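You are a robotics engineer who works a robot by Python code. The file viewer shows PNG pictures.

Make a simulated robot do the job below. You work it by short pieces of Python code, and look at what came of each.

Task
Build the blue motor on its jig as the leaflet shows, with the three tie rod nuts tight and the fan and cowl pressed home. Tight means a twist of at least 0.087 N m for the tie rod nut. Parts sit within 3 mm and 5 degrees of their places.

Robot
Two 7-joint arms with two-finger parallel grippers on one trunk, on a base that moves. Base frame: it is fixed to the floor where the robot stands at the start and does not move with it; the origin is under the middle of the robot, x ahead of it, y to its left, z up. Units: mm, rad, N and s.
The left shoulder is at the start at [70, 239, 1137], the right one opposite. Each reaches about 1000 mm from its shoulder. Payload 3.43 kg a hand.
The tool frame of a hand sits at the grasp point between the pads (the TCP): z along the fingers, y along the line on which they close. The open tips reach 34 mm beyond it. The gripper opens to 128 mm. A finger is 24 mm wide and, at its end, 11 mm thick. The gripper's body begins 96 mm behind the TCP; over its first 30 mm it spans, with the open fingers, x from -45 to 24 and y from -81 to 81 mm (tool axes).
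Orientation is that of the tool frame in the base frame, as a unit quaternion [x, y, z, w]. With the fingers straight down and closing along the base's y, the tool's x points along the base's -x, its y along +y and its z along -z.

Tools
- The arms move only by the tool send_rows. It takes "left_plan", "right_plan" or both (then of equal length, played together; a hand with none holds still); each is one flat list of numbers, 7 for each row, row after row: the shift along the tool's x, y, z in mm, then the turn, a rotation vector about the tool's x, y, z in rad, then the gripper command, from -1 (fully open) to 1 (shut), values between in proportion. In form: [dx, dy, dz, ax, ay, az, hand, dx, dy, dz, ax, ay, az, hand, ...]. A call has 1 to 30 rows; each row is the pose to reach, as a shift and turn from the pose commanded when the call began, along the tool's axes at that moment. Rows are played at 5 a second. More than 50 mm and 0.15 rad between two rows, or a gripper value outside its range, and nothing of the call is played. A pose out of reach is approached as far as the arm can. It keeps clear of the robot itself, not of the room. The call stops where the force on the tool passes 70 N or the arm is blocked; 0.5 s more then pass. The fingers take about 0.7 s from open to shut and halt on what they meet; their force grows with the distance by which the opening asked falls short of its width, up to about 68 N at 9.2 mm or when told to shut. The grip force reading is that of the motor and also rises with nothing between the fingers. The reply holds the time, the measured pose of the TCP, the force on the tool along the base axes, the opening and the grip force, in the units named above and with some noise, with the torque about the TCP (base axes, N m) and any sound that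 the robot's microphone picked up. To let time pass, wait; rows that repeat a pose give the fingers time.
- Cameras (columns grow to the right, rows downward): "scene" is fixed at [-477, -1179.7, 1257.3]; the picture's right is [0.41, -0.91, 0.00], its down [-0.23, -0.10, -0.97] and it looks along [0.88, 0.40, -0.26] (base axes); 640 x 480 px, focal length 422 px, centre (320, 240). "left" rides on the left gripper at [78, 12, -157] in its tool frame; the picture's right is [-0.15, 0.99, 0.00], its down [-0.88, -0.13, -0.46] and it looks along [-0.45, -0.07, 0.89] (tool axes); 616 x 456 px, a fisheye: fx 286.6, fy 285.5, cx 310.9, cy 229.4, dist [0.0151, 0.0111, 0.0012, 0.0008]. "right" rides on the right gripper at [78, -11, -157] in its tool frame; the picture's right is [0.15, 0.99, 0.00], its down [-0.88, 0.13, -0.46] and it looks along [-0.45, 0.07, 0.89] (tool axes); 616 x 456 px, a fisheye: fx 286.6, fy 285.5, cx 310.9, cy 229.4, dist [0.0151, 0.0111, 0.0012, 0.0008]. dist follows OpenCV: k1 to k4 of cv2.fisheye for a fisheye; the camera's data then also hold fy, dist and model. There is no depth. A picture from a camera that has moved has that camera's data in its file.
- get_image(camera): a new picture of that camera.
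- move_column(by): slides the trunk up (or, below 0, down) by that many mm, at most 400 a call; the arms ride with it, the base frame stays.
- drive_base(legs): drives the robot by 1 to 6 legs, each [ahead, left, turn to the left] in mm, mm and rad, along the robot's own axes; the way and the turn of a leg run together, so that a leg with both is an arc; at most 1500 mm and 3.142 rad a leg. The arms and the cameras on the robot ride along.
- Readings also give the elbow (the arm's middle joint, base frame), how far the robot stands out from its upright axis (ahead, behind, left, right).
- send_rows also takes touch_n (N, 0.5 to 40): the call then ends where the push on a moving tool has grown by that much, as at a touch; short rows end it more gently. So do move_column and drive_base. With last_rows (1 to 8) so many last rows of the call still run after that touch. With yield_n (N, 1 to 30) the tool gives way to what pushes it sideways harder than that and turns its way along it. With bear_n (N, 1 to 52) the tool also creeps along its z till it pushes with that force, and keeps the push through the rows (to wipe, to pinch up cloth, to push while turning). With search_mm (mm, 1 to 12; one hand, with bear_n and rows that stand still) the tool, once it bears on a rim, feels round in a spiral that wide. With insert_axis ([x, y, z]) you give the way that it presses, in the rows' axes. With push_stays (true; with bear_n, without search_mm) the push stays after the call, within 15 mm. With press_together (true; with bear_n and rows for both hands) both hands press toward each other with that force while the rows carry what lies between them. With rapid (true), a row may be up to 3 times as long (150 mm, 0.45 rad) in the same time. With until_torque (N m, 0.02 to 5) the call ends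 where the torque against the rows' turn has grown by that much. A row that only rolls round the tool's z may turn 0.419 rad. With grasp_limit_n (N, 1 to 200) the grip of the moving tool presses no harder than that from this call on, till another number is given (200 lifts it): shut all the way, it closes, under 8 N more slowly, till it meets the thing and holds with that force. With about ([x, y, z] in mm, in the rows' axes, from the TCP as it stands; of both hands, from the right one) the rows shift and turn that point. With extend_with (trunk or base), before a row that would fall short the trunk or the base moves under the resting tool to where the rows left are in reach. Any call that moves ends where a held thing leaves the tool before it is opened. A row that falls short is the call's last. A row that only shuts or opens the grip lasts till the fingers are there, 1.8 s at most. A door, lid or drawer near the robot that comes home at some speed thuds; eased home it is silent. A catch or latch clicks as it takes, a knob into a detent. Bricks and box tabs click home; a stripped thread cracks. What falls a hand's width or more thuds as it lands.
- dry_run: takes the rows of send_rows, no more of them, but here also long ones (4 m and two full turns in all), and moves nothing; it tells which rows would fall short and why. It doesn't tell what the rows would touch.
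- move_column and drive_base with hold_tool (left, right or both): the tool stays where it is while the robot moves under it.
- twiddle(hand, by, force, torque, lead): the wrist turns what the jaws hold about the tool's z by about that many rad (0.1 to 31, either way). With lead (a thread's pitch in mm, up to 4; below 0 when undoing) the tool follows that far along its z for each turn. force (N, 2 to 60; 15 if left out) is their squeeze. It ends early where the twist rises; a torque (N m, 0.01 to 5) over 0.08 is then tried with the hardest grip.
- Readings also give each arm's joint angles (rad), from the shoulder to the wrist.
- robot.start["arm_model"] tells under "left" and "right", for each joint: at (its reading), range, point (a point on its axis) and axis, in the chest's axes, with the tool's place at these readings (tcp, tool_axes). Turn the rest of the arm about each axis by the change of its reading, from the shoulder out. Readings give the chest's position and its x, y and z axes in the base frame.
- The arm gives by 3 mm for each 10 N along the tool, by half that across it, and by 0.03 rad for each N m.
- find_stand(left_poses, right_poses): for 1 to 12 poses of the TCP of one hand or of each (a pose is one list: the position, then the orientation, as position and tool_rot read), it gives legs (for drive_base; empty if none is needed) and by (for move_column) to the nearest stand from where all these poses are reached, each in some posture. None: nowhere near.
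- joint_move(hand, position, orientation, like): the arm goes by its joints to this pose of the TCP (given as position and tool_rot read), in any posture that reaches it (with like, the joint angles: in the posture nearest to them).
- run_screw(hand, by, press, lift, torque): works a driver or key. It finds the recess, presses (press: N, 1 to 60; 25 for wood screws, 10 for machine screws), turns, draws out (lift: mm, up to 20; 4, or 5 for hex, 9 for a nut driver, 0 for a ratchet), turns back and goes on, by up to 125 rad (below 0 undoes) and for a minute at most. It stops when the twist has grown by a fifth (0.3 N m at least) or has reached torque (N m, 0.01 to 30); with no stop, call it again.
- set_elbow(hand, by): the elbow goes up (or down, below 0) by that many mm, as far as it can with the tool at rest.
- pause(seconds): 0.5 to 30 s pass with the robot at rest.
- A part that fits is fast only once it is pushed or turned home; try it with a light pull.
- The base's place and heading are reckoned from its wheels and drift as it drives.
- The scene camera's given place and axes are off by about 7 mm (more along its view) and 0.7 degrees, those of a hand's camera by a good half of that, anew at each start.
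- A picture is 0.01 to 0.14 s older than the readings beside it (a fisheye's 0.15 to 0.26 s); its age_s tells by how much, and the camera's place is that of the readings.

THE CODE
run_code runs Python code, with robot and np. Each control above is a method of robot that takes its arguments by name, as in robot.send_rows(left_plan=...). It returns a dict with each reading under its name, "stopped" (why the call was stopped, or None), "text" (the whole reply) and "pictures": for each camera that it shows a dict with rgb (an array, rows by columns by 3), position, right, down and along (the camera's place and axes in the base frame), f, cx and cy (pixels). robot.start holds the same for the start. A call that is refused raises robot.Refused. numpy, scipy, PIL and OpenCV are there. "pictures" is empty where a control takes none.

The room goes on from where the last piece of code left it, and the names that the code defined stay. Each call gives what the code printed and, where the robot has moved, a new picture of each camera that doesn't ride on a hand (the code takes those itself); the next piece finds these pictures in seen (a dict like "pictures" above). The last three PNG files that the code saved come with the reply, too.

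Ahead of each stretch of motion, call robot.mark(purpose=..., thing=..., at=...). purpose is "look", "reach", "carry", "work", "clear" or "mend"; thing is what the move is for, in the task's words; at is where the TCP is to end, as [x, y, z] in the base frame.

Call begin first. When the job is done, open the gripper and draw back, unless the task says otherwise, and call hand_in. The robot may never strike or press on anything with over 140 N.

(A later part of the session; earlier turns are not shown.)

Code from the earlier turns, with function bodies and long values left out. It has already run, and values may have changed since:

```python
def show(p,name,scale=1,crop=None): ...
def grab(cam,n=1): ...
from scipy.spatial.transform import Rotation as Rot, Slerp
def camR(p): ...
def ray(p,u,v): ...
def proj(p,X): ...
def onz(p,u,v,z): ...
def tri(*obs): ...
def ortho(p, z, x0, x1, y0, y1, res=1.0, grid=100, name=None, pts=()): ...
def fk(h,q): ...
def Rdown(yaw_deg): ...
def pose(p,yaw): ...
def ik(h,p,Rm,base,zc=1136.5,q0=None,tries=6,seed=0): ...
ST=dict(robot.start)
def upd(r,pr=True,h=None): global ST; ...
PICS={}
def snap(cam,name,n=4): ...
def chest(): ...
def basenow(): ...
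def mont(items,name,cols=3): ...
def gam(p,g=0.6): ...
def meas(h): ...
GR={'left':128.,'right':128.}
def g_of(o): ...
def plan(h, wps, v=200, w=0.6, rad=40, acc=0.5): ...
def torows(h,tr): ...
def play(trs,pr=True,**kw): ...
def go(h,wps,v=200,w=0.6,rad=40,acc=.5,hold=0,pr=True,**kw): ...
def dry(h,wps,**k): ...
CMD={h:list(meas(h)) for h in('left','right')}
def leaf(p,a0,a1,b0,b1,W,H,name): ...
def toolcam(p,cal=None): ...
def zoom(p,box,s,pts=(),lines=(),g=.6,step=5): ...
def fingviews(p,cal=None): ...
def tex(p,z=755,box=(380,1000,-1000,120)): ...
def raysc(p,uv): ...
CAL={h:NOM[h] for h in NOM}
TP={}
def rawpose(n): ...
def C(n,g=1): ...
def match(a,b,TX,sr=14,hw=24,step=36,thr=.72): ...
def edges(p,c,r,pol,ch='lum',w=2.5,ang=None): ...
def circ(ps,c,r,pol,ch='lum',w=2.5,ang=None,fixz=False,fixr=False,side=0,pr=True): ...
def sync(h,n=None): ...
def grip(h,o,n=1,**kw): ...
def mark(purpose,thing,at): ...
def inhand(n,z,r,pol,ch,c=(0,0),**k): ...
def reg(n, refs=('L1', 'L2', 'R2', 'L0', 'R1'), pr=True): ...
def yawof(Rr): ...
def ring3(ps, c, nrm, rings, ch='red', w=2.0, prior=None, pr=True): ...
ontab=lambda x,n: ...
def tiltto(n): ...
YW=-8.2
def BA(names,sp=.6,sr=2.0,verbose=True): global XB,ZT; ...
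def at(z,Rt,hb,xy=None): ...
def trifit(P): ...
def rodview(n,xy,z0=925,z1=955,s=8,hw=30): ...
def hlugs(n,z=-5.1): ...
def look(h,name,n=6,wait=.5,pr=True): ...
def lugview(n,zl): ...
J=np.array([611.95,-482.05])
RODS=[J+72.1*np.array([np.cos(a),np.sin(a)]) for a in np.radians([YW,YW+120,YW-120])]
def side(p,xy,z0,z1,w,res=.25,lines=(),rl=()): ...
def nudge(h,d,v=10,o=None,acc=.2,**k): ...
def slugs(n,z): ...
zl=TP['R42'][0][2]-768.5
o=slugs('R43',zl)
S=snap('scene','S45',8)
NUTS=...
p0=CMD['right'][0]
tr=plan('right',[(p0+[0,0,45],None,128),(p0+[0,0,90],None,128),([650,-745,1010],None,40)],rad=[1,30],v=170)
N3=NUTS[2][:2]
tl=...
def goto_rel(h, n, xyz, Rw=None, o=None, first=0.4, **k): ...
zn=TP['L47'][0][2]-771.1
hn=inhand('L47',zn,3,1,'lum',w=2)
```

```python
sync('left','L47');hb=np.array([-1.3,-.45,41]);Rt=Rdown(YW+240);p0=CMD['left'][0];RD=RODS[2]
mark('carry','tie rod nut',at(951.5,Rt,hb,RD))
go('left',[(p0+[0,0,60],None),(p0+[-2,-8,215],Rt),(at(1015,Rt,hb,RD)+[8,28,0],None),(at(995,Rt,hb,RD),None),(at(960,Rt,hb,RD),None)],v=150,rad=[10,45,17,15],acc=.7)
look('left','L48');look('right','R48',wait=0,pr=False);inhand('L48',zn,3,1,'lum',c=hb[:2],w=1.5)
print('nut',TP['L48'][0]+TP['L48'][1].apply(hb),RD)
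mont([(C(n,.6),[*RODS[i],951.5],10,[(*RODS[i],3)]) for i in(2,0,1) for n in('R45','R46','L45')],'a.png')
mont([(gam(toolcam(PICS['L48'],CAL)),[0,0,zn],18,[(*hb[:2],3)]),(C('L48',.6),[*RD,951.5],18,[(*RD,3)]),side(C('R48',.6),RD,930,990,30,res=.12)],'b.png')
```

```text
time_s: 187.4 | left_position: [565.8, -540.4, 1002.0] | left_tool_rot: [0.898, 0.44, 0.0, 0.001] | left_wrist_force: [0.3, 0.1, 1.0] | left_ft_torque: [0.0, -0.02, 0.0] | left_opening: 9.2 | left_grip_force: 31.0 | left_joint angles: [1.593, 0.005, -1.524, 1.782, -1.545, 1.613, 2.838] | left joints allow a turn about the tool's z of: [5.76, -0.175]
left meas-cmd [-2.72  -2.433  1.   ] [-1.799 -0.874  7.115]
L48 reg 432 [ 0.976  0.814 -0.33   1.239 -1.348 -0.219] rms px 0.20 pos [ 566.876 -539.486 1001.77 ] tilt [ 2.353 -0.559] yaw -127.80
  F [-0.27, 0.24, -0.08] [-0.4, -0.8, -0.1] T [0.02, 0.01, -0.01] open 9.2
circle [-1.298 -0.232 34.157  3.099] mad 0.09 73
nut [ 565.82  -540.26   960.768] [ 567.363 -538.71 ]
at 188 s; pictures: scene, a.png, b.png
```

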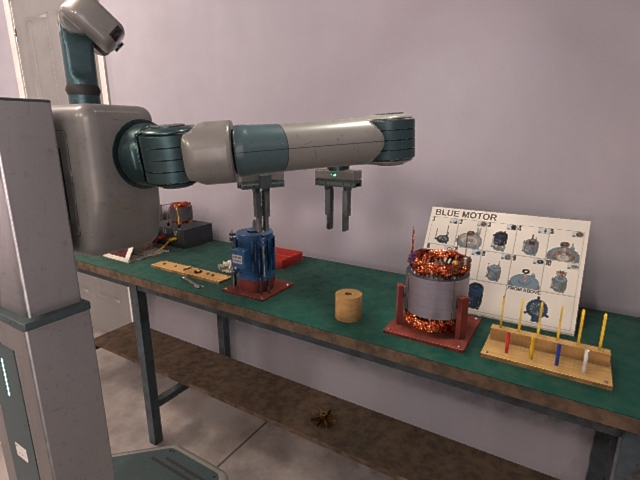

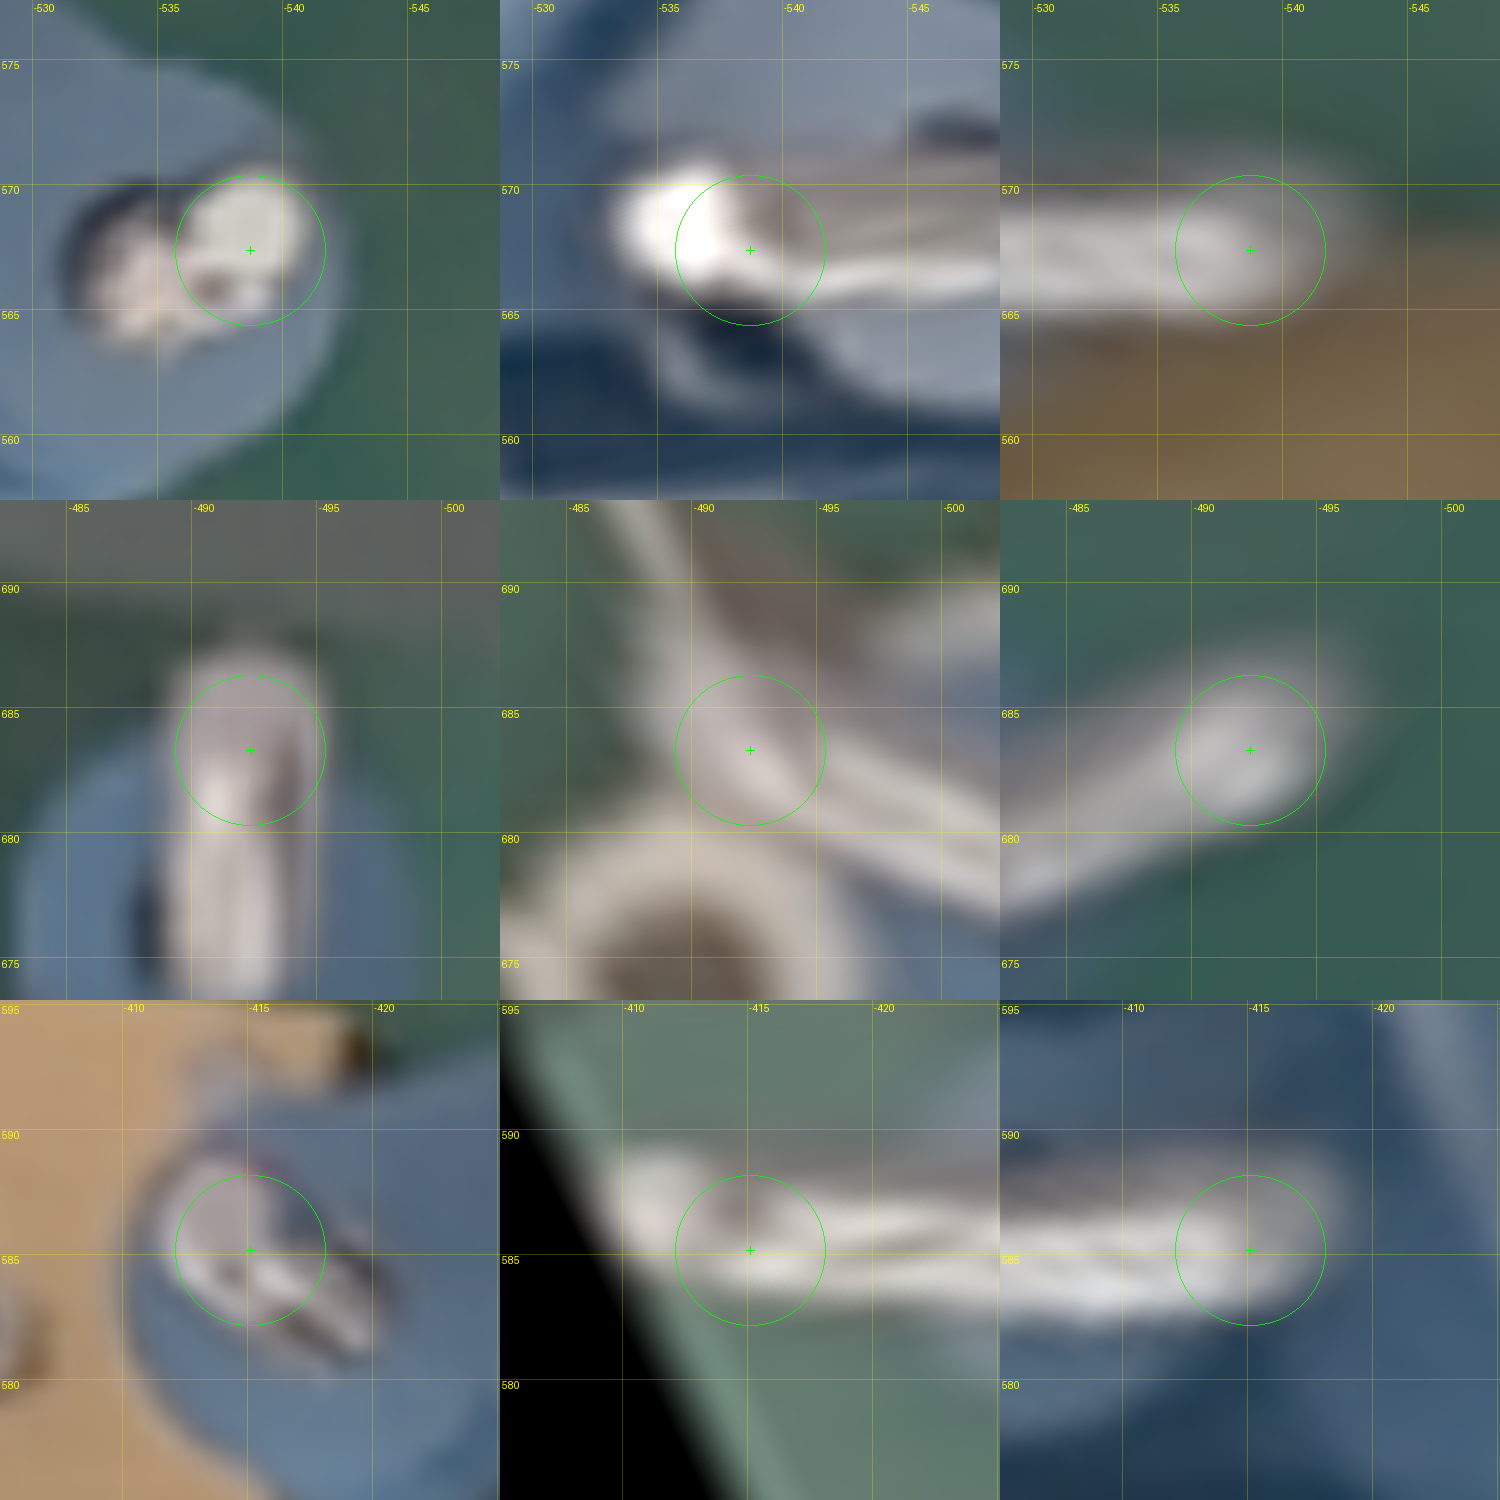

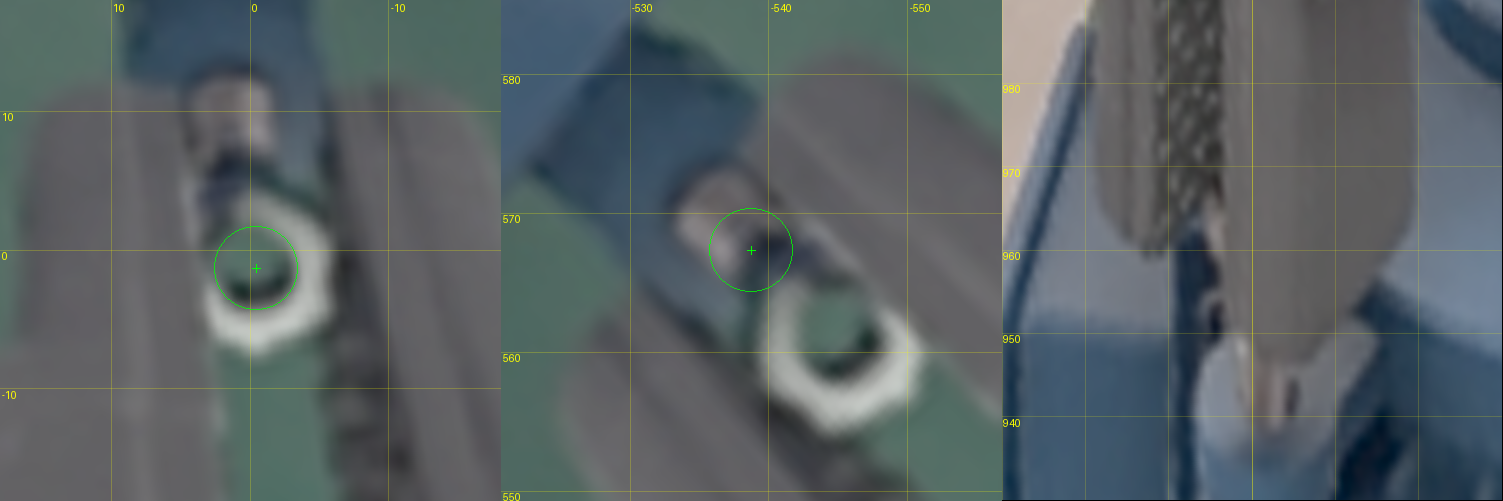

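```python
RODS=[np.array([683.5,-492.2]),np.array([585.7,-414.7]),np.array([567.9,-538.4])];RD=RODS[2];hb=np.array([-1.3,-.3,41])
goto_rel('left','L48',at(955,TP['L48'][1],hb,RD),v=12,acc=.3,first=.5)
look('left','L49');print('nut',TP['L49'][0]+TP['L49'][1].apply(hb),RD)
```

```text
time_s: 189.2 | left_position: [567.5, -537.3, 995.9] | left_tool_rot: [0.898, 0.44, 0.0, 0.001] | left_wrist_force: [1.0, -0.4, 0.2] | left_ft_torque: [0.0, 0.0, -0.02] | left_opening: 9.2 | left_grip_force: 30.7 | left_joint angles: [1.585, 0.012, -1.531, 1.784, -1.555, 1.606, 2.833] | left joints allow a turn about the tool's z of: [5.76, -0.175]
left meas-cmd [-2.982 -1.285  0.669] [-1.799 -0.874  7.115]
L49 reg 428 [ 1.847  0.471 -0.376  0.779 -2.058  0.852] rms px 0.20 pos [ 569.447 -536.529  995.224] tilt [ 3.023 -1.189] yaw -127.80
  F [-0.62, 0.3, -0.12] [-0.5, -0.4, 0.4] T [0.03, 0.0, 0.02] open 9.2
nut [ 568.538 -537.421  954.222] [ 567.9 -538.4]
at 190 s; pictures: scene
```

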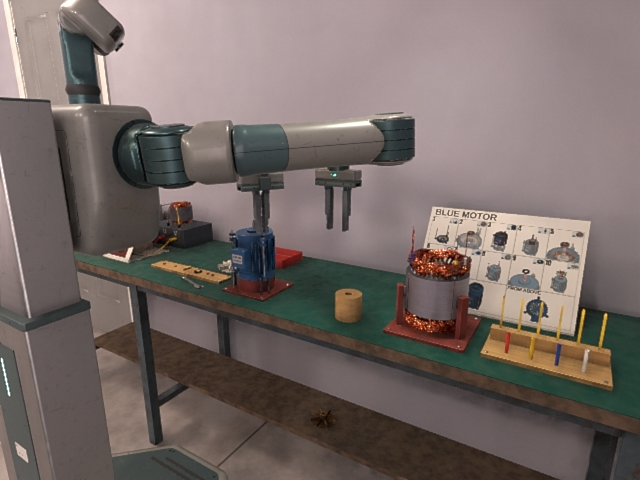

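```python
p0=CMD['left'][0];d=np.array([-.4,-.6,0])
r=go('left',[(p0+d+[0,0,-.3],None),(p0+d+[0,0,-11],None)],v=7,rad=.3,acc=.2,touch_n=4)
look('left','L50');print('nut',TP['L50'][0]+TP['L50'][1].apply(hb),RD);look('right','R50',wait=0,pr=False);inhand('L50',zn,3,1,'lum',c=hb[:2],w=1.5)
mont([(gam(toolcam(PICS['L50'],CAL)),[0,0,zn],18,[(*hb[:2],3)]),(C('L50',.6),[*RD,953],18,[(*RD,3)]),side(C('R50',.6),RD,930,990,30,res=.12)],'b.png')
```

```text
time_s: 191.4 | left_position: [569.4, -536.5, 993.6] | left_tool_rot: [0.898, 0.44, 0.0, 0.001] | left_wrist_force: [0.0, 0.2, 0.0] | left_ft_torque: [-0.01, -0.03, 0.0] | left_opening: 9.2 | left_grip_force: 30.5 | left_joint angles: [1.581, 0.014, -1.534, 1.785, -1.56, 1.604, 2.831] | left joints allow a turn about the tool's z of: [5.76, -0.175] | stopped in row 6 (left hand): the force on the tool changed by as much as was asked; the commanded pose now lies on the row's line, as far along as the tool got
left meas-cmd [-0.682  0.115  9.369] [-1.799 -0.874  7.115]
STOPPED stopped in row 6 (left hand): the force on the tool changed by as much as was asked; the commanded pose now lies on the row's line, as far along as the tool got
L50 reg 426 [ 0.302 -0.44  -0.12   0.279  0.391 -0.709] rms px 0.20 pos [ 570.202 -536.04   993.08 ] tilt [ 0.816 -2.105] yaw -127.85
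  F [0.07, 0.06, 0.06] [0.7, 0.0, 1.0] T [-0.01, 0.02, 0.03] open 9.2
nut [ 569.201 -536.969  952.081] [ 567.9 -538.4]
circle [-1.308 -0.244 34.157  3.076] mad 0.06 79
at 192 s; pictures: scene, b.png
```

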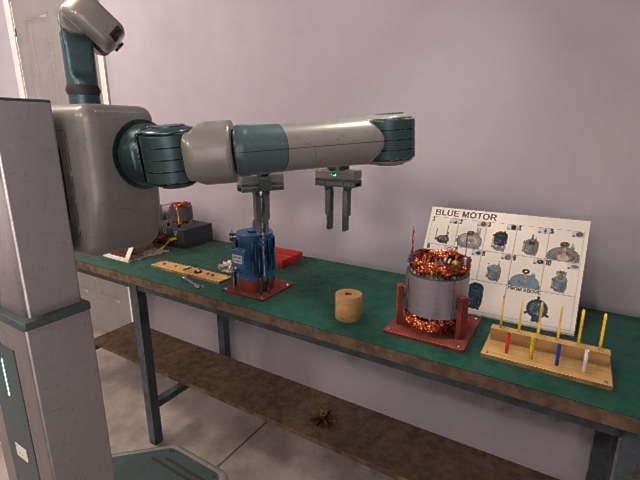

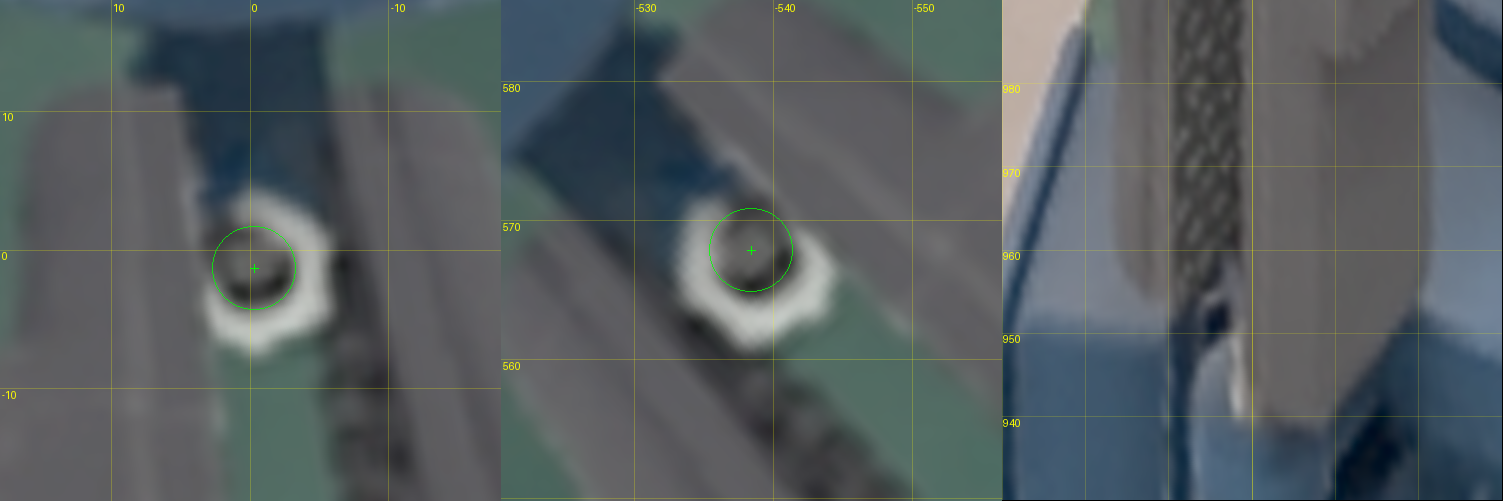

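```python
p0=CMD['left'][0];d=np.array([-1.3,-1.4,0])
go('left',[(p0+d+[0,0,.8],None)],v=6,acc=.2,hold=3,pr=False)
look('left','L51',wait=1.0);print('nut',TP['L51'][0]+TP['L51'][1].apply(hb),RD)
```

```text
L51 reg 418 [ 0.987 -0.043  0.204 -0.071 -1.107  0.361] rms px 0.20 pos [ 568.687 -538.043  993.504] tilt [ 2.158 -2.227] yaw -127.81
  F [0.29, -0.13, 0.13] [-0.3, -0.2, 0.2] T [0.01, -0.02, 0.01] open 9.2
nut [ 567.742 -538.977  952.504] [ 567.9 -538.4]
at 194 s; pictures: scene
```

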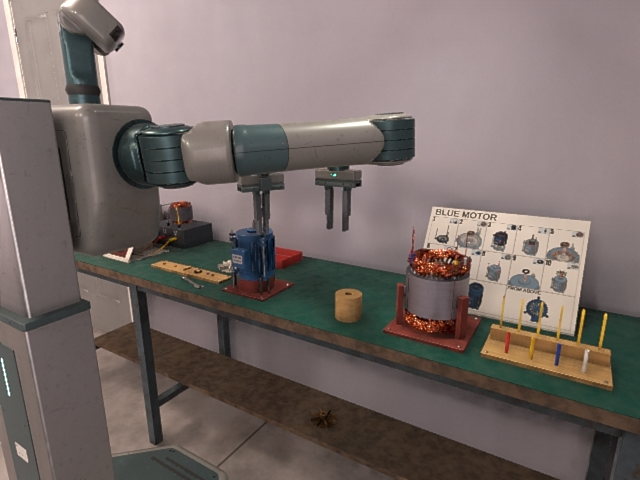

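```python
def raw(h,rows,pr=True,**kw):
    r=robot.send_rows(**{h+'_plan':[float(x) for q in rows for x in list(q[:6])+[g_of(q[6])]]},**kw);upd(r,pr,h)
    p0,R0_=CMD[h];e=rows[-1];GR[h]=e[6];Rn=R0_*Rot.from_rotvec(e[3:6]);ab=np.array(kw.get('about',[0,0,0]),float);pn=p0+R0_.apply(np.array(e[:3])+ab)-Rn.apply(ab)
    if r['stopped'] or 'bear_n' in kw or 'yield_n' in kw: CMD[h]=[meas(h)[0],Rn if (meas(h)[1]*Rn.inv()).magnitude()<.012 else meas(h)[1]]
    else: CMD[h]=[pn,Rn]
    return r
mark('work','tie rod nut',[*RD,990])
r=raw('left',[[0,0,0,0,0,0,0]]*4+[[0,0,0,0,0,a,0] for a in np.linspace(0,5.236,19)[1:]],bear_n=5)
look('left','L52');print('nut',TP['L52'][0]+TP['L52'][1].apply(hb),RD);look('right','R52',wait=0,pr=False);inhand('L52',zn,3,1,'lum',c=hb[:2],w=1.5)
mont([(gam(toolcam(PICS['L52'],CAL)),[0,0,zn],18,[(*hb[:2],3)]),(C('L52',.6),[*RD,953],18,[(*RD,3)]),side(C('R52',.6),RD,930,990,30,res=.12)],'b.png')
```

```text
time_s: 199.2 | left_position: [566.9, -538.1, 986.3] | left_tool_rot: [0.56, 0.828, -0.001, 0.0] | left_wrist_force: [-0.6, 1.0, 5.9] | left_ft_torque: [0.14, -0.04, 0.15] | left_opening: 9.2 | left_grip_force: 31.0 | left_joint angles: [1.569, 0.009, -1.545, 1.782, -1.571, 1.595, -2.407] | left joints allow a turn about the tool's z of: [0.524, -5.411]
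L52 reg 129 [ 0.409  0.623 -1.028  1.807 -1.712  1.587] rms px 0.24 pos [ 567.309 -537.477  985.272] tilt [ 0.316 -0.699] yaw -68.15
  F [-1.72, 1.06, 5.29] [-1.4, 0.4, 5.5] T [0.08, 0.03, 0.14] open 9.2
nut [ 567.527 -538.824  944.273] [ 567.9 -538.4]
circle [-2.189 -0.285 34.157  2.91 ] mad 0.21 77
at 200 s; pictures: scene, b.png
```

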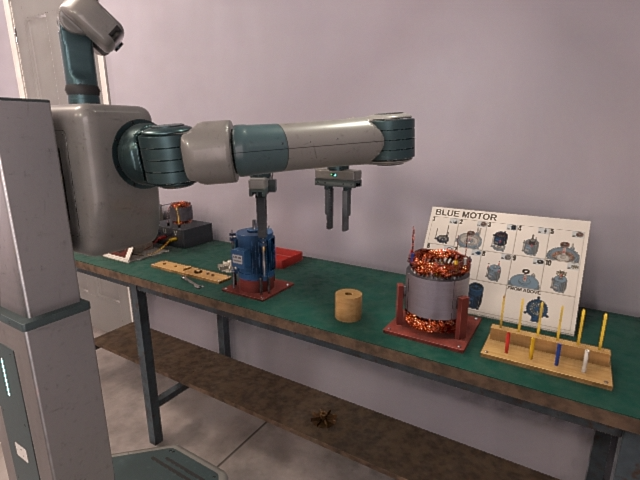

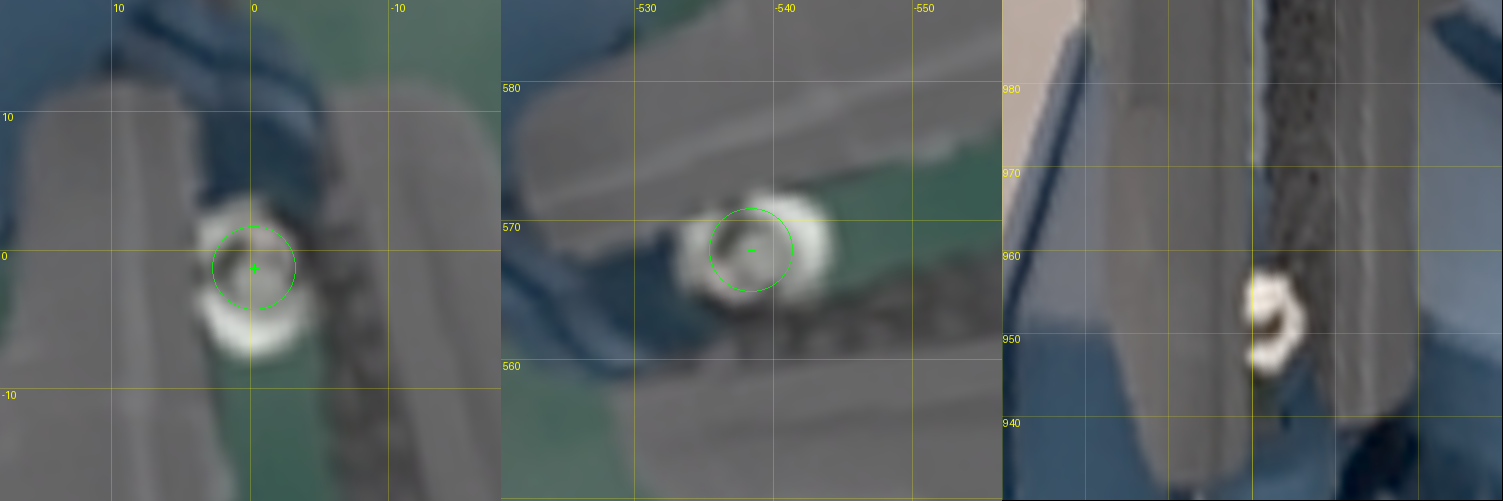

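```python
rows=[[0,0,-1.5,0,0,0,19],[0,0,-3.5,0,0,0,19],[0,0,-3.5,0,0,0,19]]+[[0,0,-3.5,0,0,-a,19] for a in 5.236*np.array([.03,.09,.165,.24,.315,.39,.465,.54,.615,.69,.765,.84,.91,.97,1])]
raw('left',rows)
look('left','L53',wait=1);look('right','R53',wait=0,pr=False)
mont([(gam(toolcam(PICS['L53'],CAL)),[0,0,zn],18,[(*hb[:2],3)]),(C('L53',.6),[*RD,951],12,[(*RD,3),(*RD,5.4)]),side(C('R53',.6),RD,930,990,30,res=.12)],'b.png')
```

```text
time_s: 203.9 | left_position: [567.3, -537.9, 987.4] | left_tool_rot: [0.898, 0.44, 0.001, 0.001] | left_wrist_force: [-0.4, -0.6, 0.3] | left_ft_torque: [0.01, -0.04, 0.02] | left_opening: 19.2 | left_grip_force: 0.1 | left_joint angles: [1.573, 0.009, -1.539, 1.787, -1.571, 1.602, 2.84] | left joints allow a turn about the tool's z of: [5.76, -0.175]
L53 reg 416 [ 0.574  0.121 -1.147  1.191  0.308 -0.846] rms px 0.20 pos [ 569.174 -537.879  988.153] tilt [3.031 0.831] yaw -127.93
  F [-0.02, -0.33, -0.15] [-0.2, -0.5, -0.6] T [0.0, 0.02, -0.02] open 19.2
at 205 s; pictures: scene, b.png
```

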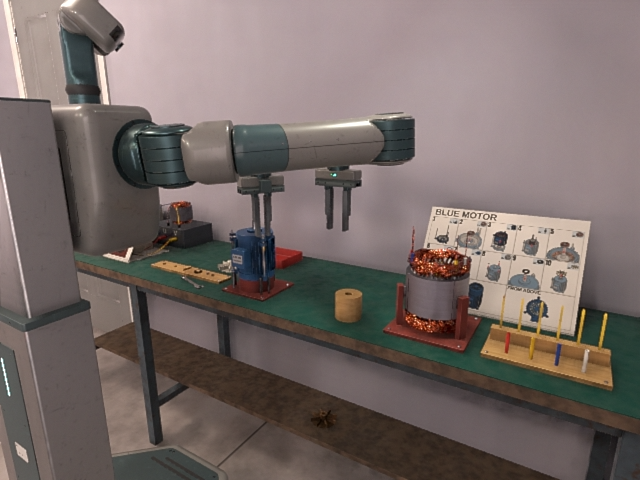

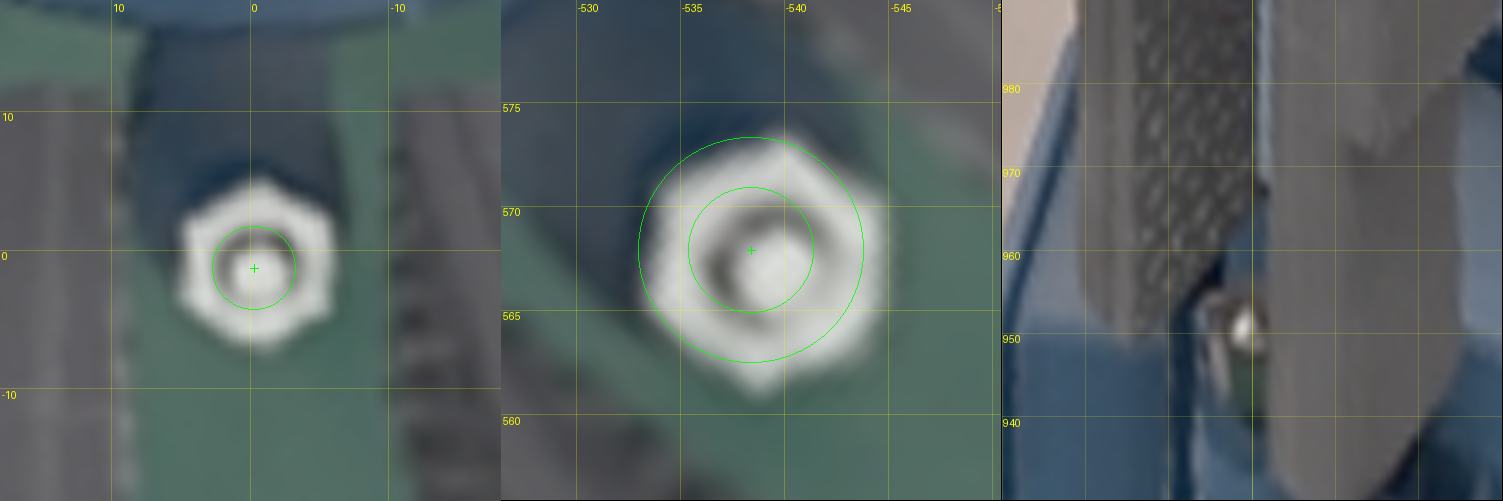

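```python
raw('left',[[0,0,1.4,0,0,0,19],[0,0,1.4,0,0,0,0]],pr=False,grasp_limit_n=20)
print(ST['left_position'],ST['left_wrist_force'],ST['left_opening'],ST['left_grip_force'])
EASE=np.array([.03,.09,.165,.24,.315,.39,.465,.54,.615,.69,.765,.84,.91,.97,1])
r=raw('left',[[0,0,0,0,0,a,0] for a in 5.236*EASE],until_torque=.1)
look('left','L54');look('right','R54',wait=0,pr=False)
mont([(gam(toolcam(PICS['L54'],CAL)),[0,0,zn],18,[(*hb[:2],3)]),(C('L54',.6),[*RD,951],12,[(*RD,3),(*RD,5.4)]),side(C('R54',.6),RD,930,990,30,res=.12)],'b.png')
```

```text
[567.7, -538.9, 987.0] [-0.3, -2.5, -0.2] 9.2 33.3
time_s: 207.8 | left_position: [567.7, -538.5, 986.9] | left_tool_rot: [0.964, -0.266, -0.003, -0.001] | left_wrist_force: [-2.4, 0.4, 2.0] | left_ft_torque: [0.0, 0.05, -0.07] | left_opening: 9.2 | left_grip_force: 32.9 | left_joint angles: [1.567, 0.009, -1.541, 1.778, -1.567, 1.599, 1.382] | left joints allow a turn about the tool's z of: [4.363, -1.571] | stopped in row 7 (left hand): the torque grew by the amount asked; the commanded pose is now the measured one
L54 reg 465 [ 0.366 -0.779 -1.28   0.821 -0.515  1.133] rms px 0.22 pos [ 567.966 -539.279  985.62 ] tilt [-4.32   0.585] yaw 149.81
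  F [-2.34, 0.4, 0.33] [-2.8, 1.5, 0.2] T [0.06, 0.03, -0.02] open 9.2
at 208 s; pictures: scene, b.png
```

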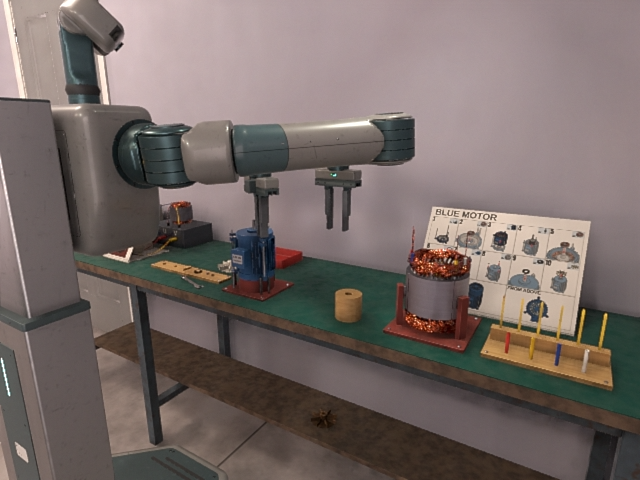

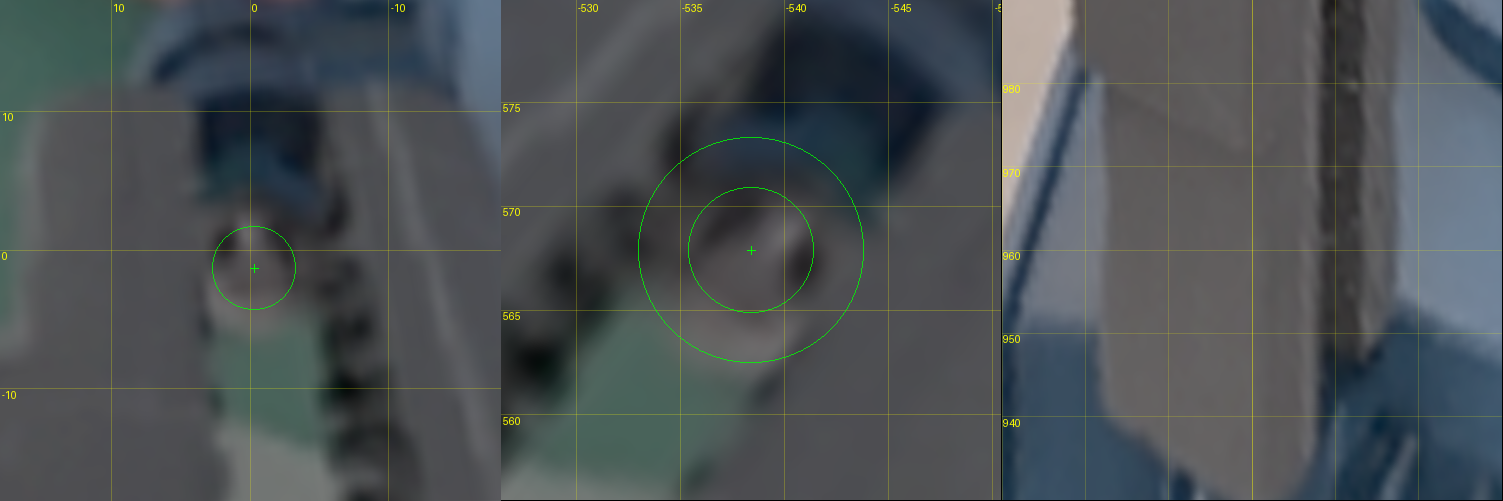

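```python
TIP=38.8;TOFF=np.array([.97,.54,0])
sync('left','L54');E=8.0;hb=np.array([-E-TOFF[0],-.35,0]);RD=RODS[2]=np.array([567.7,-538.8])
y0=yawof(TP['L54'][1]);p0,R0_=CMD['left'];R1_=R0_*Rot.from_rotvec([0,0,np.radians(y0-141.8)])
tr=[(p0+[0,0,.5],R0_*Rot.from_rotvec([0,0,.07]),0),(p0+[0,0,1],R1_,0),(p0+[0,0,1],R1_,0),(p0+[0,0,1],R1_,16.5),(p0+[0,0,2.5],R1_,16.5)]
CMD['left']=[p0+[0,0,2.5],R1_];GR['left']=16.5
tr+=plan('left',[(at(988.2,Rdown(81.8),hb,RD),Rdown(81.8),16.5)],w=.7,acc=.3);CMD['left']=[p0,R0_]
play({'left':tr})
look('left','L55',wait=1.5);look('right','R55',wait=0,pr=False);print('grip point',TP['L55'][0]+TP['L55'][1].apply(hb+[0,0,36]),RD)
mont([(gam(toolcam(PICS['L55'],CAL)),[-8,0,37],30,[(*hb[:2],3)]),(C('L55',.6),[*RD,951],12,[(*RD,3),(*RD,5.4)]),side(C('R55',.6),RD,930,990,30,res=.12)],'b.png')
```

```text
time_s: 211.6 | left_position: [565.2, -546.2, 989.0] | left_tool_rot: [-0.658, 0.753, 0.0, 0.0] | left_wrist_force: [-0.7, 0.4, -0.1] | left_ft_torque: [-0.03, 0.01, 0.03] | left_opening: 16.2 | left_grip_force: 0.1 | left_joint angles: [1.571, -0.012, -1.538, 1.763, -1.569, 1.602, 0.22] | left joints allow a turn about the tool's z of: [3.142, -2.793]
left meas-cmd [-0.874  1.428  0.8  ] [0.    0.    8.664]
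L55 reg 272 [-0.527 -1.646 -0.42  -2.136  0.379  0.125] rms px 0.25 pos [ 564.773 -547.846  988.58 ] tilt [-1.746 -1.935] yaw 82.44
  F [-0.04, 0.16, 0.0] [0.0, 0.0, -0.7] T [-0.04, -0.02, 0.0] open 16.2
grip point [ 566.237 -539.069  952.56 ] [ 567.7 -538.8]
at 213 s; pictures: scene, b.png
```

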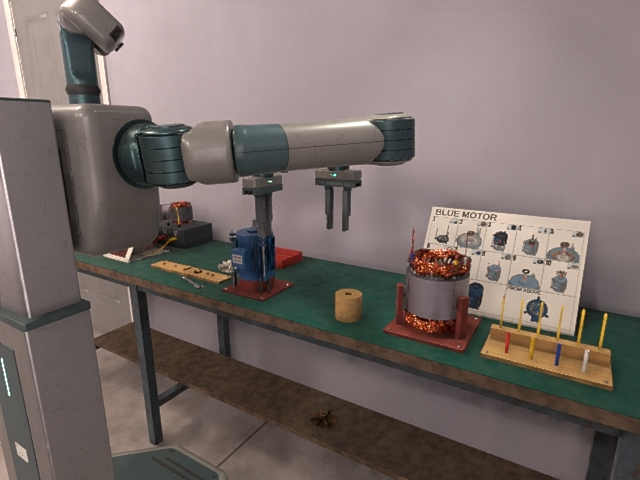

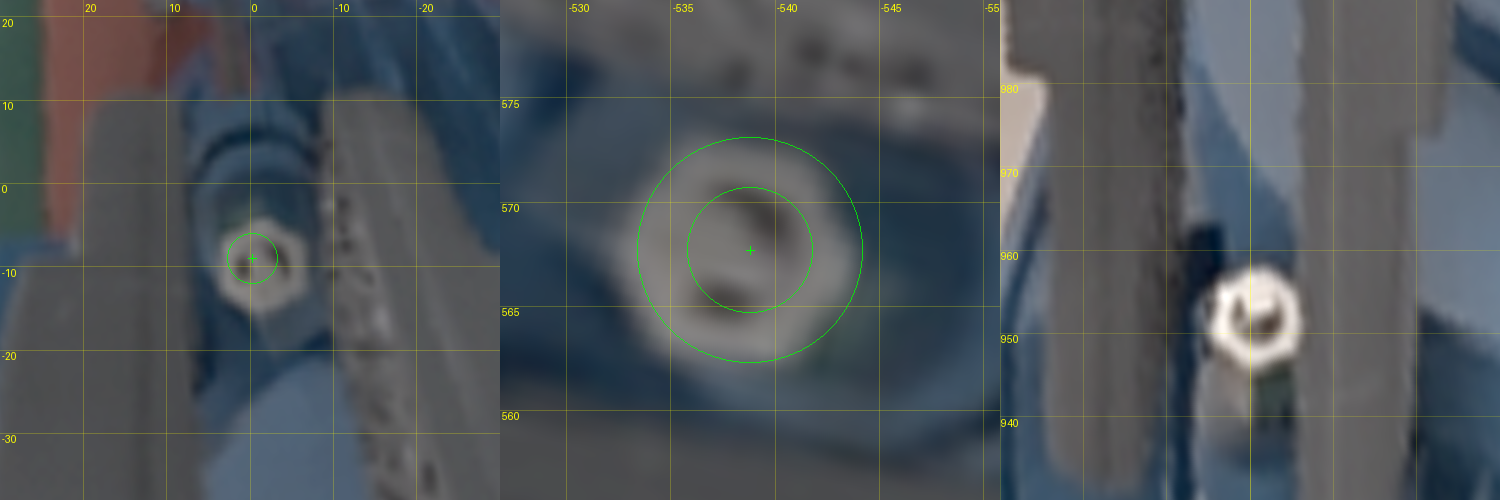

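```python
nudge('left',[1.2,.4,-6.2],v=14)
AB=[-E,.2,0];S60=np.pi/3
def turn(h,ang,o,n,dz=0,**kw): return raw(h,[[0,0,dz*t,0,0,ang*t,o] for t in np.linspace(0,1,n+1)[1:]],pr=False,about=AB,**kw)
def brief(h,tag=''): print(tag,'t',ST['time_s'],ST[h+'_position'],'yaw %.1f'%yawof(meas(h)[1]),'F',ST[h+'_wrist_force'],'T',ST[h+'_ft_torque'],'o',ST[h+'_opening'],ST[h+'_grip_force'],ST['stopped'] or '',[l for l in ST['text'].split('\n') if 'heard' in l] or '')
grip('left',0,pr=False);brief('left','grip')
try:
    turn('left',S60,0,4,until_torque=.1);NR=4
except robot.Refused as e:
    print(e);NR=7;turn('left',S60,0,7,until_torque=.1)
brief('left','turn')
look('left','L56');look('right','R56',wait=0,pr=False);print('grip point',TP['L56'][0]+TP['L56'][1].apply(hb+[0,0,36]),RD)
mont([(gam(toolcam(PICS['L56'],CAL)),[-8,0,35],30,[(*hb[:2],3)]),(C('L56',.6),[*RD,951],12,[(*RD,3),(*RD,5.4)]),side(C('R56',.6),RD,930,990,30,res=.12)],'b.png')
```

```text
time_s: 214.2 | left_position: [567.3, -545.7, 981.7] | left_tool_rot: [-0.659, 0.752, 0.001, 0.0] | left_wrist_force: [-0.9, 0.2, 0.3] | left_ft_torque: [-0.01, -0.01, -0.01] | left_opening: 16.2 | left_grip_force: 0.0 | left_joint angles: [1.562, -0.009, -1.545, 1.763, -1.578, 1.597, 0.218] | left joints allow a turn about the tool's z of: [3.142, -2.793]
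left meas-cmd [ 0.026  1.528 -0.3  ] [ 1.512  1.31  11.486]
grip t 215.1 [567.1, -546.1, 981.7] yaw 82.0 F [-3.0, 0.4, -0.4] T [0.02, 0.08, 0.0] o 8.9 32.9  
row 1 steps farther than a row can; nothing moved
turn t 217.0 [559.9, -540.9, 981.8] yaw 22.1 F [-2.3, -1.8, -0.4] T [0.01, 0.03, 0.01] o 8.9 32.4  
L56 reg 532 [-0.756 -0.679 -0.049  1.469  0.745 -0.939] rms px 0.19 pos [ 559.144 -541.579  981.751] tilt [-0.969 -1.659] yaw 22.15
  F [-1.5, -0.84, -0.04] [-1.7, 0.1, -0.8] T [-0.04, 0.04, 0.03] open 8.9
grip point [ 567.549 -538.581  945.738] [ 567.7 -538.8]
at 218 s; pictures: scene, b.png
```

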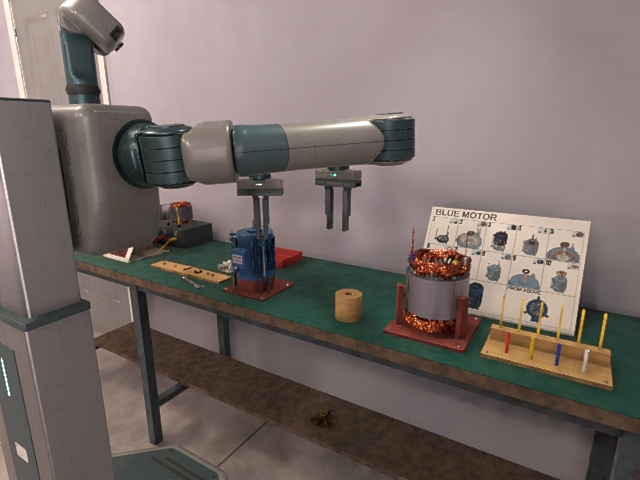

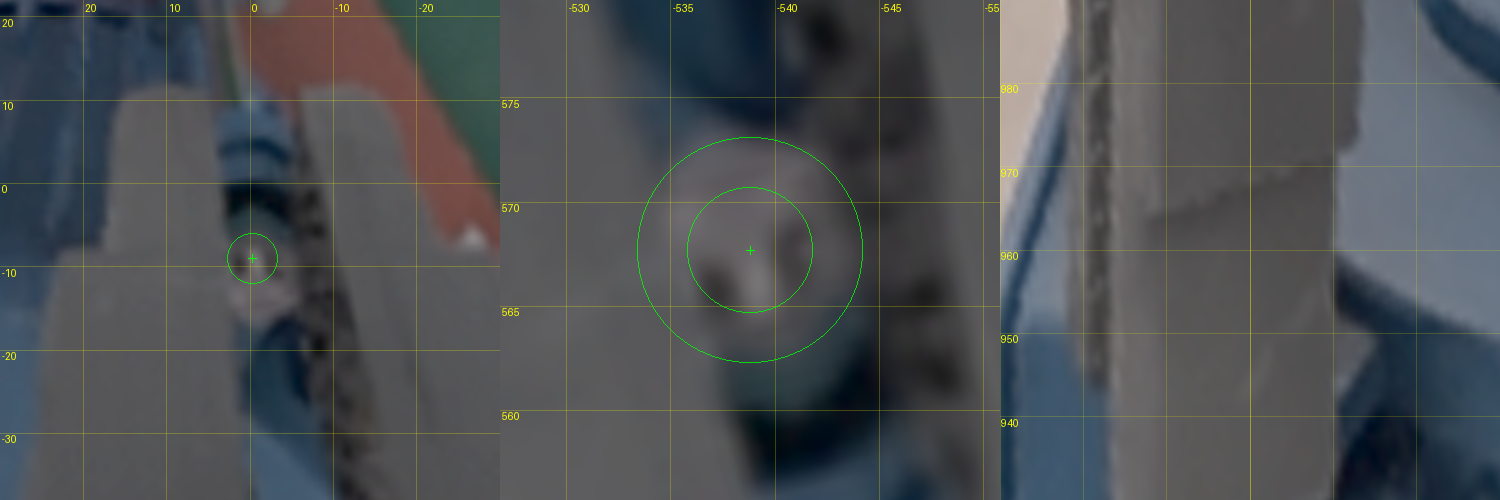

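```python
def back(h,ang=S60,shift=(0,0,0),o=16.5):
    n=int(np.ceil(abs(ang)/.1497));s=np.array(shift,float)
    return raw(h,[[0,0,0,0,0,0,o]]+[[*(s*t),0,0,-ang*t,o] for t in np.linspace(0,1,n+1)[1:]]+[[*s,0,0,-ang,0]],pr=False,about=AB)
def strokes(h,n,tq=.1,obs='R56',first_shift=(0,0,0)):
    views=[]
    for i in range(n):
        r=back(h,shift=first_shift if i==0 else (0,0,0))
        if r['stopped'] or not 7.5<ST[h+'_opening']<11.8: brief(h,'BACK');break
        p=C(obs);p['rgb']=grab('right',3)['rgb'];views.append(side(gam(p),RD,932,968,12,res=.08))
        f0=ST[h+'_wrist_force'];o0=ST[h+'_opening']
        r=turn(h,S60,0,7,until_torque=tq);brief(h,'%d %s %s'%(i,f0,o0))
        if r['stopped']: break
    if views: mont(views,'a.png',6)
    return r
r=strokes('left',6,first_shift=(0,.3,0))
```

```text
0 [-0.2, 0.0, -0.3] 9.1 t 222.8 [560.4, -542.4, 981.8] yaw 22.1 F [2.4, 0.4, 0.4] T [-0.03, 0.03, 0.0] o 9.1 23.4  
1 [0.9, 1.2, 0.0] 9.1 t 227.4 [560.3, -541.5, 984.0] yaw 22.1 F [2.3, -1.8, 0.3] T [-0.02, -0.06, -0.01] o 9.0 30.7  
2 [-0.1, 0.6, -0.3] 9.4 t 232.6 [561.1, -542.1, 982.2] yaw 22.3 F [2.8, -0.5, 0.0] T [0.02, -0.1, -0.03] o 9.4 23.7  
3 [1.2, -0.8, 0.5] 9.4 t 237.4 [560.9, -542.7, 981.5] yaw 21.9 F [0.0, -3.0, 0.4] T [-0.13, 0.08, -0.05] o 9.4 21.9  
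4 [1.5, -1.5, 0.0] 9.4 t 242.5 [560.5, -541.2, 982.0] yaw 22.0 F [2.7, -1.5, -0.3] T [-0.05, 0.02, -0.02] o 9.4 20.6  
5 [-0.3, -1.9, 0.4] 9.1 t 247.4 [560.7, -541.6, 980.9] yaw 22.1 F [1.8, -0.2, 1.0] T [-0.03, -0.04, 0.0] o 9.1 33.2
at 247 s; pictures: scene, a.png
```

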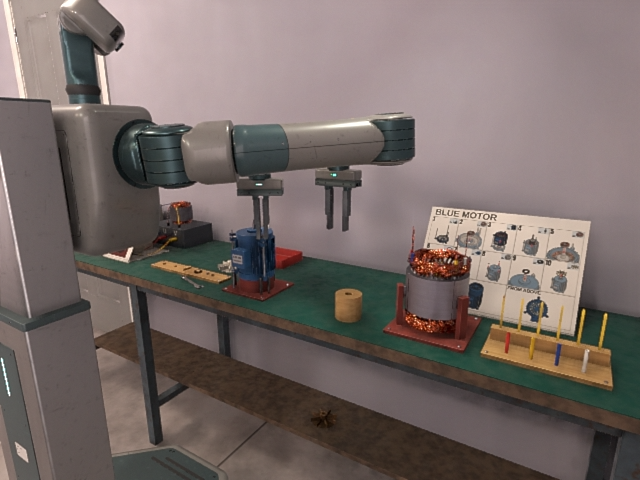

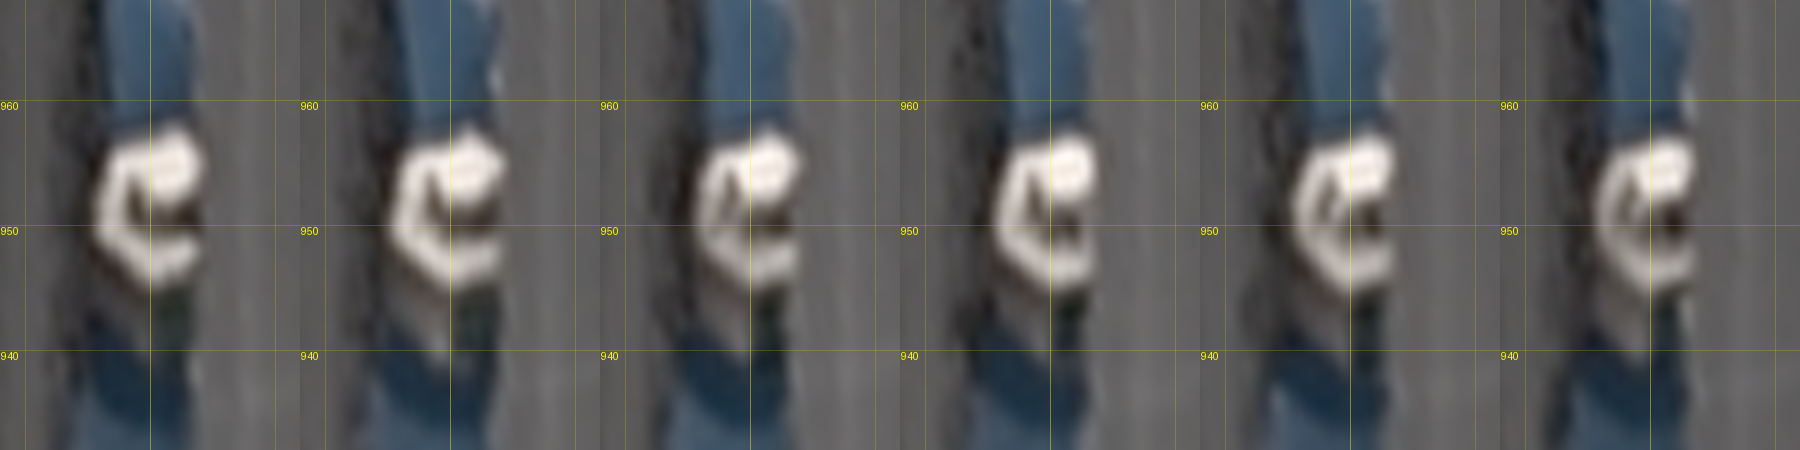

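```python
def backopen(h,ang=S60,shift=(0,0,0),o=16.5):
    n=int(np.ceil(abs(ang)/.1497));s=np.array(shift,float)
    return raw(h,[[0,0,0,0,0,0,o]]+[[*(s*t),0,0,-ang*t,o] for t in np.linspace(0,1,n+1)[1:]],pr=False,about=AB)
backopen('left')
look('left','L57');look('right','R57',n=10,wait=0)
mont([side(C(n,.6),RD,928,968,20,res=.08) for n in('R55','R57')]+[(C(n,.6),[*RD,951],12,[(*RD,3),(*RD,5.4)]) for n in('L55','L57')],'a.png',2)
```

```text
L57 reg 270 [-0.208 -0.619  0.286 -1.107 -0.119 -0.263] rms px 0.25 pos [ 565.692 -546.319  982.086] tilt [-0.008 -0.943] yaw 81.81
  F [0.01, -0.05, -0.35] [0.0, 0.2, 0.1] T [0.01, 0.0, 0.02] open 15.8
R57 reg 530 [-1.231 -0.077 -0.68   1.268  2.25  -0.241] rms px 0.22 pos [ 649.469 -745.277 1005.82 ] tilt [-7.57   3.574] yaw -7.77
  F [0.24, -0.1, -0.24] [0.4, 0.8, -0.3] T [-0.04, -0.01, -0.02] open 40.0
at 250 s; pictures: scene, a.png
```

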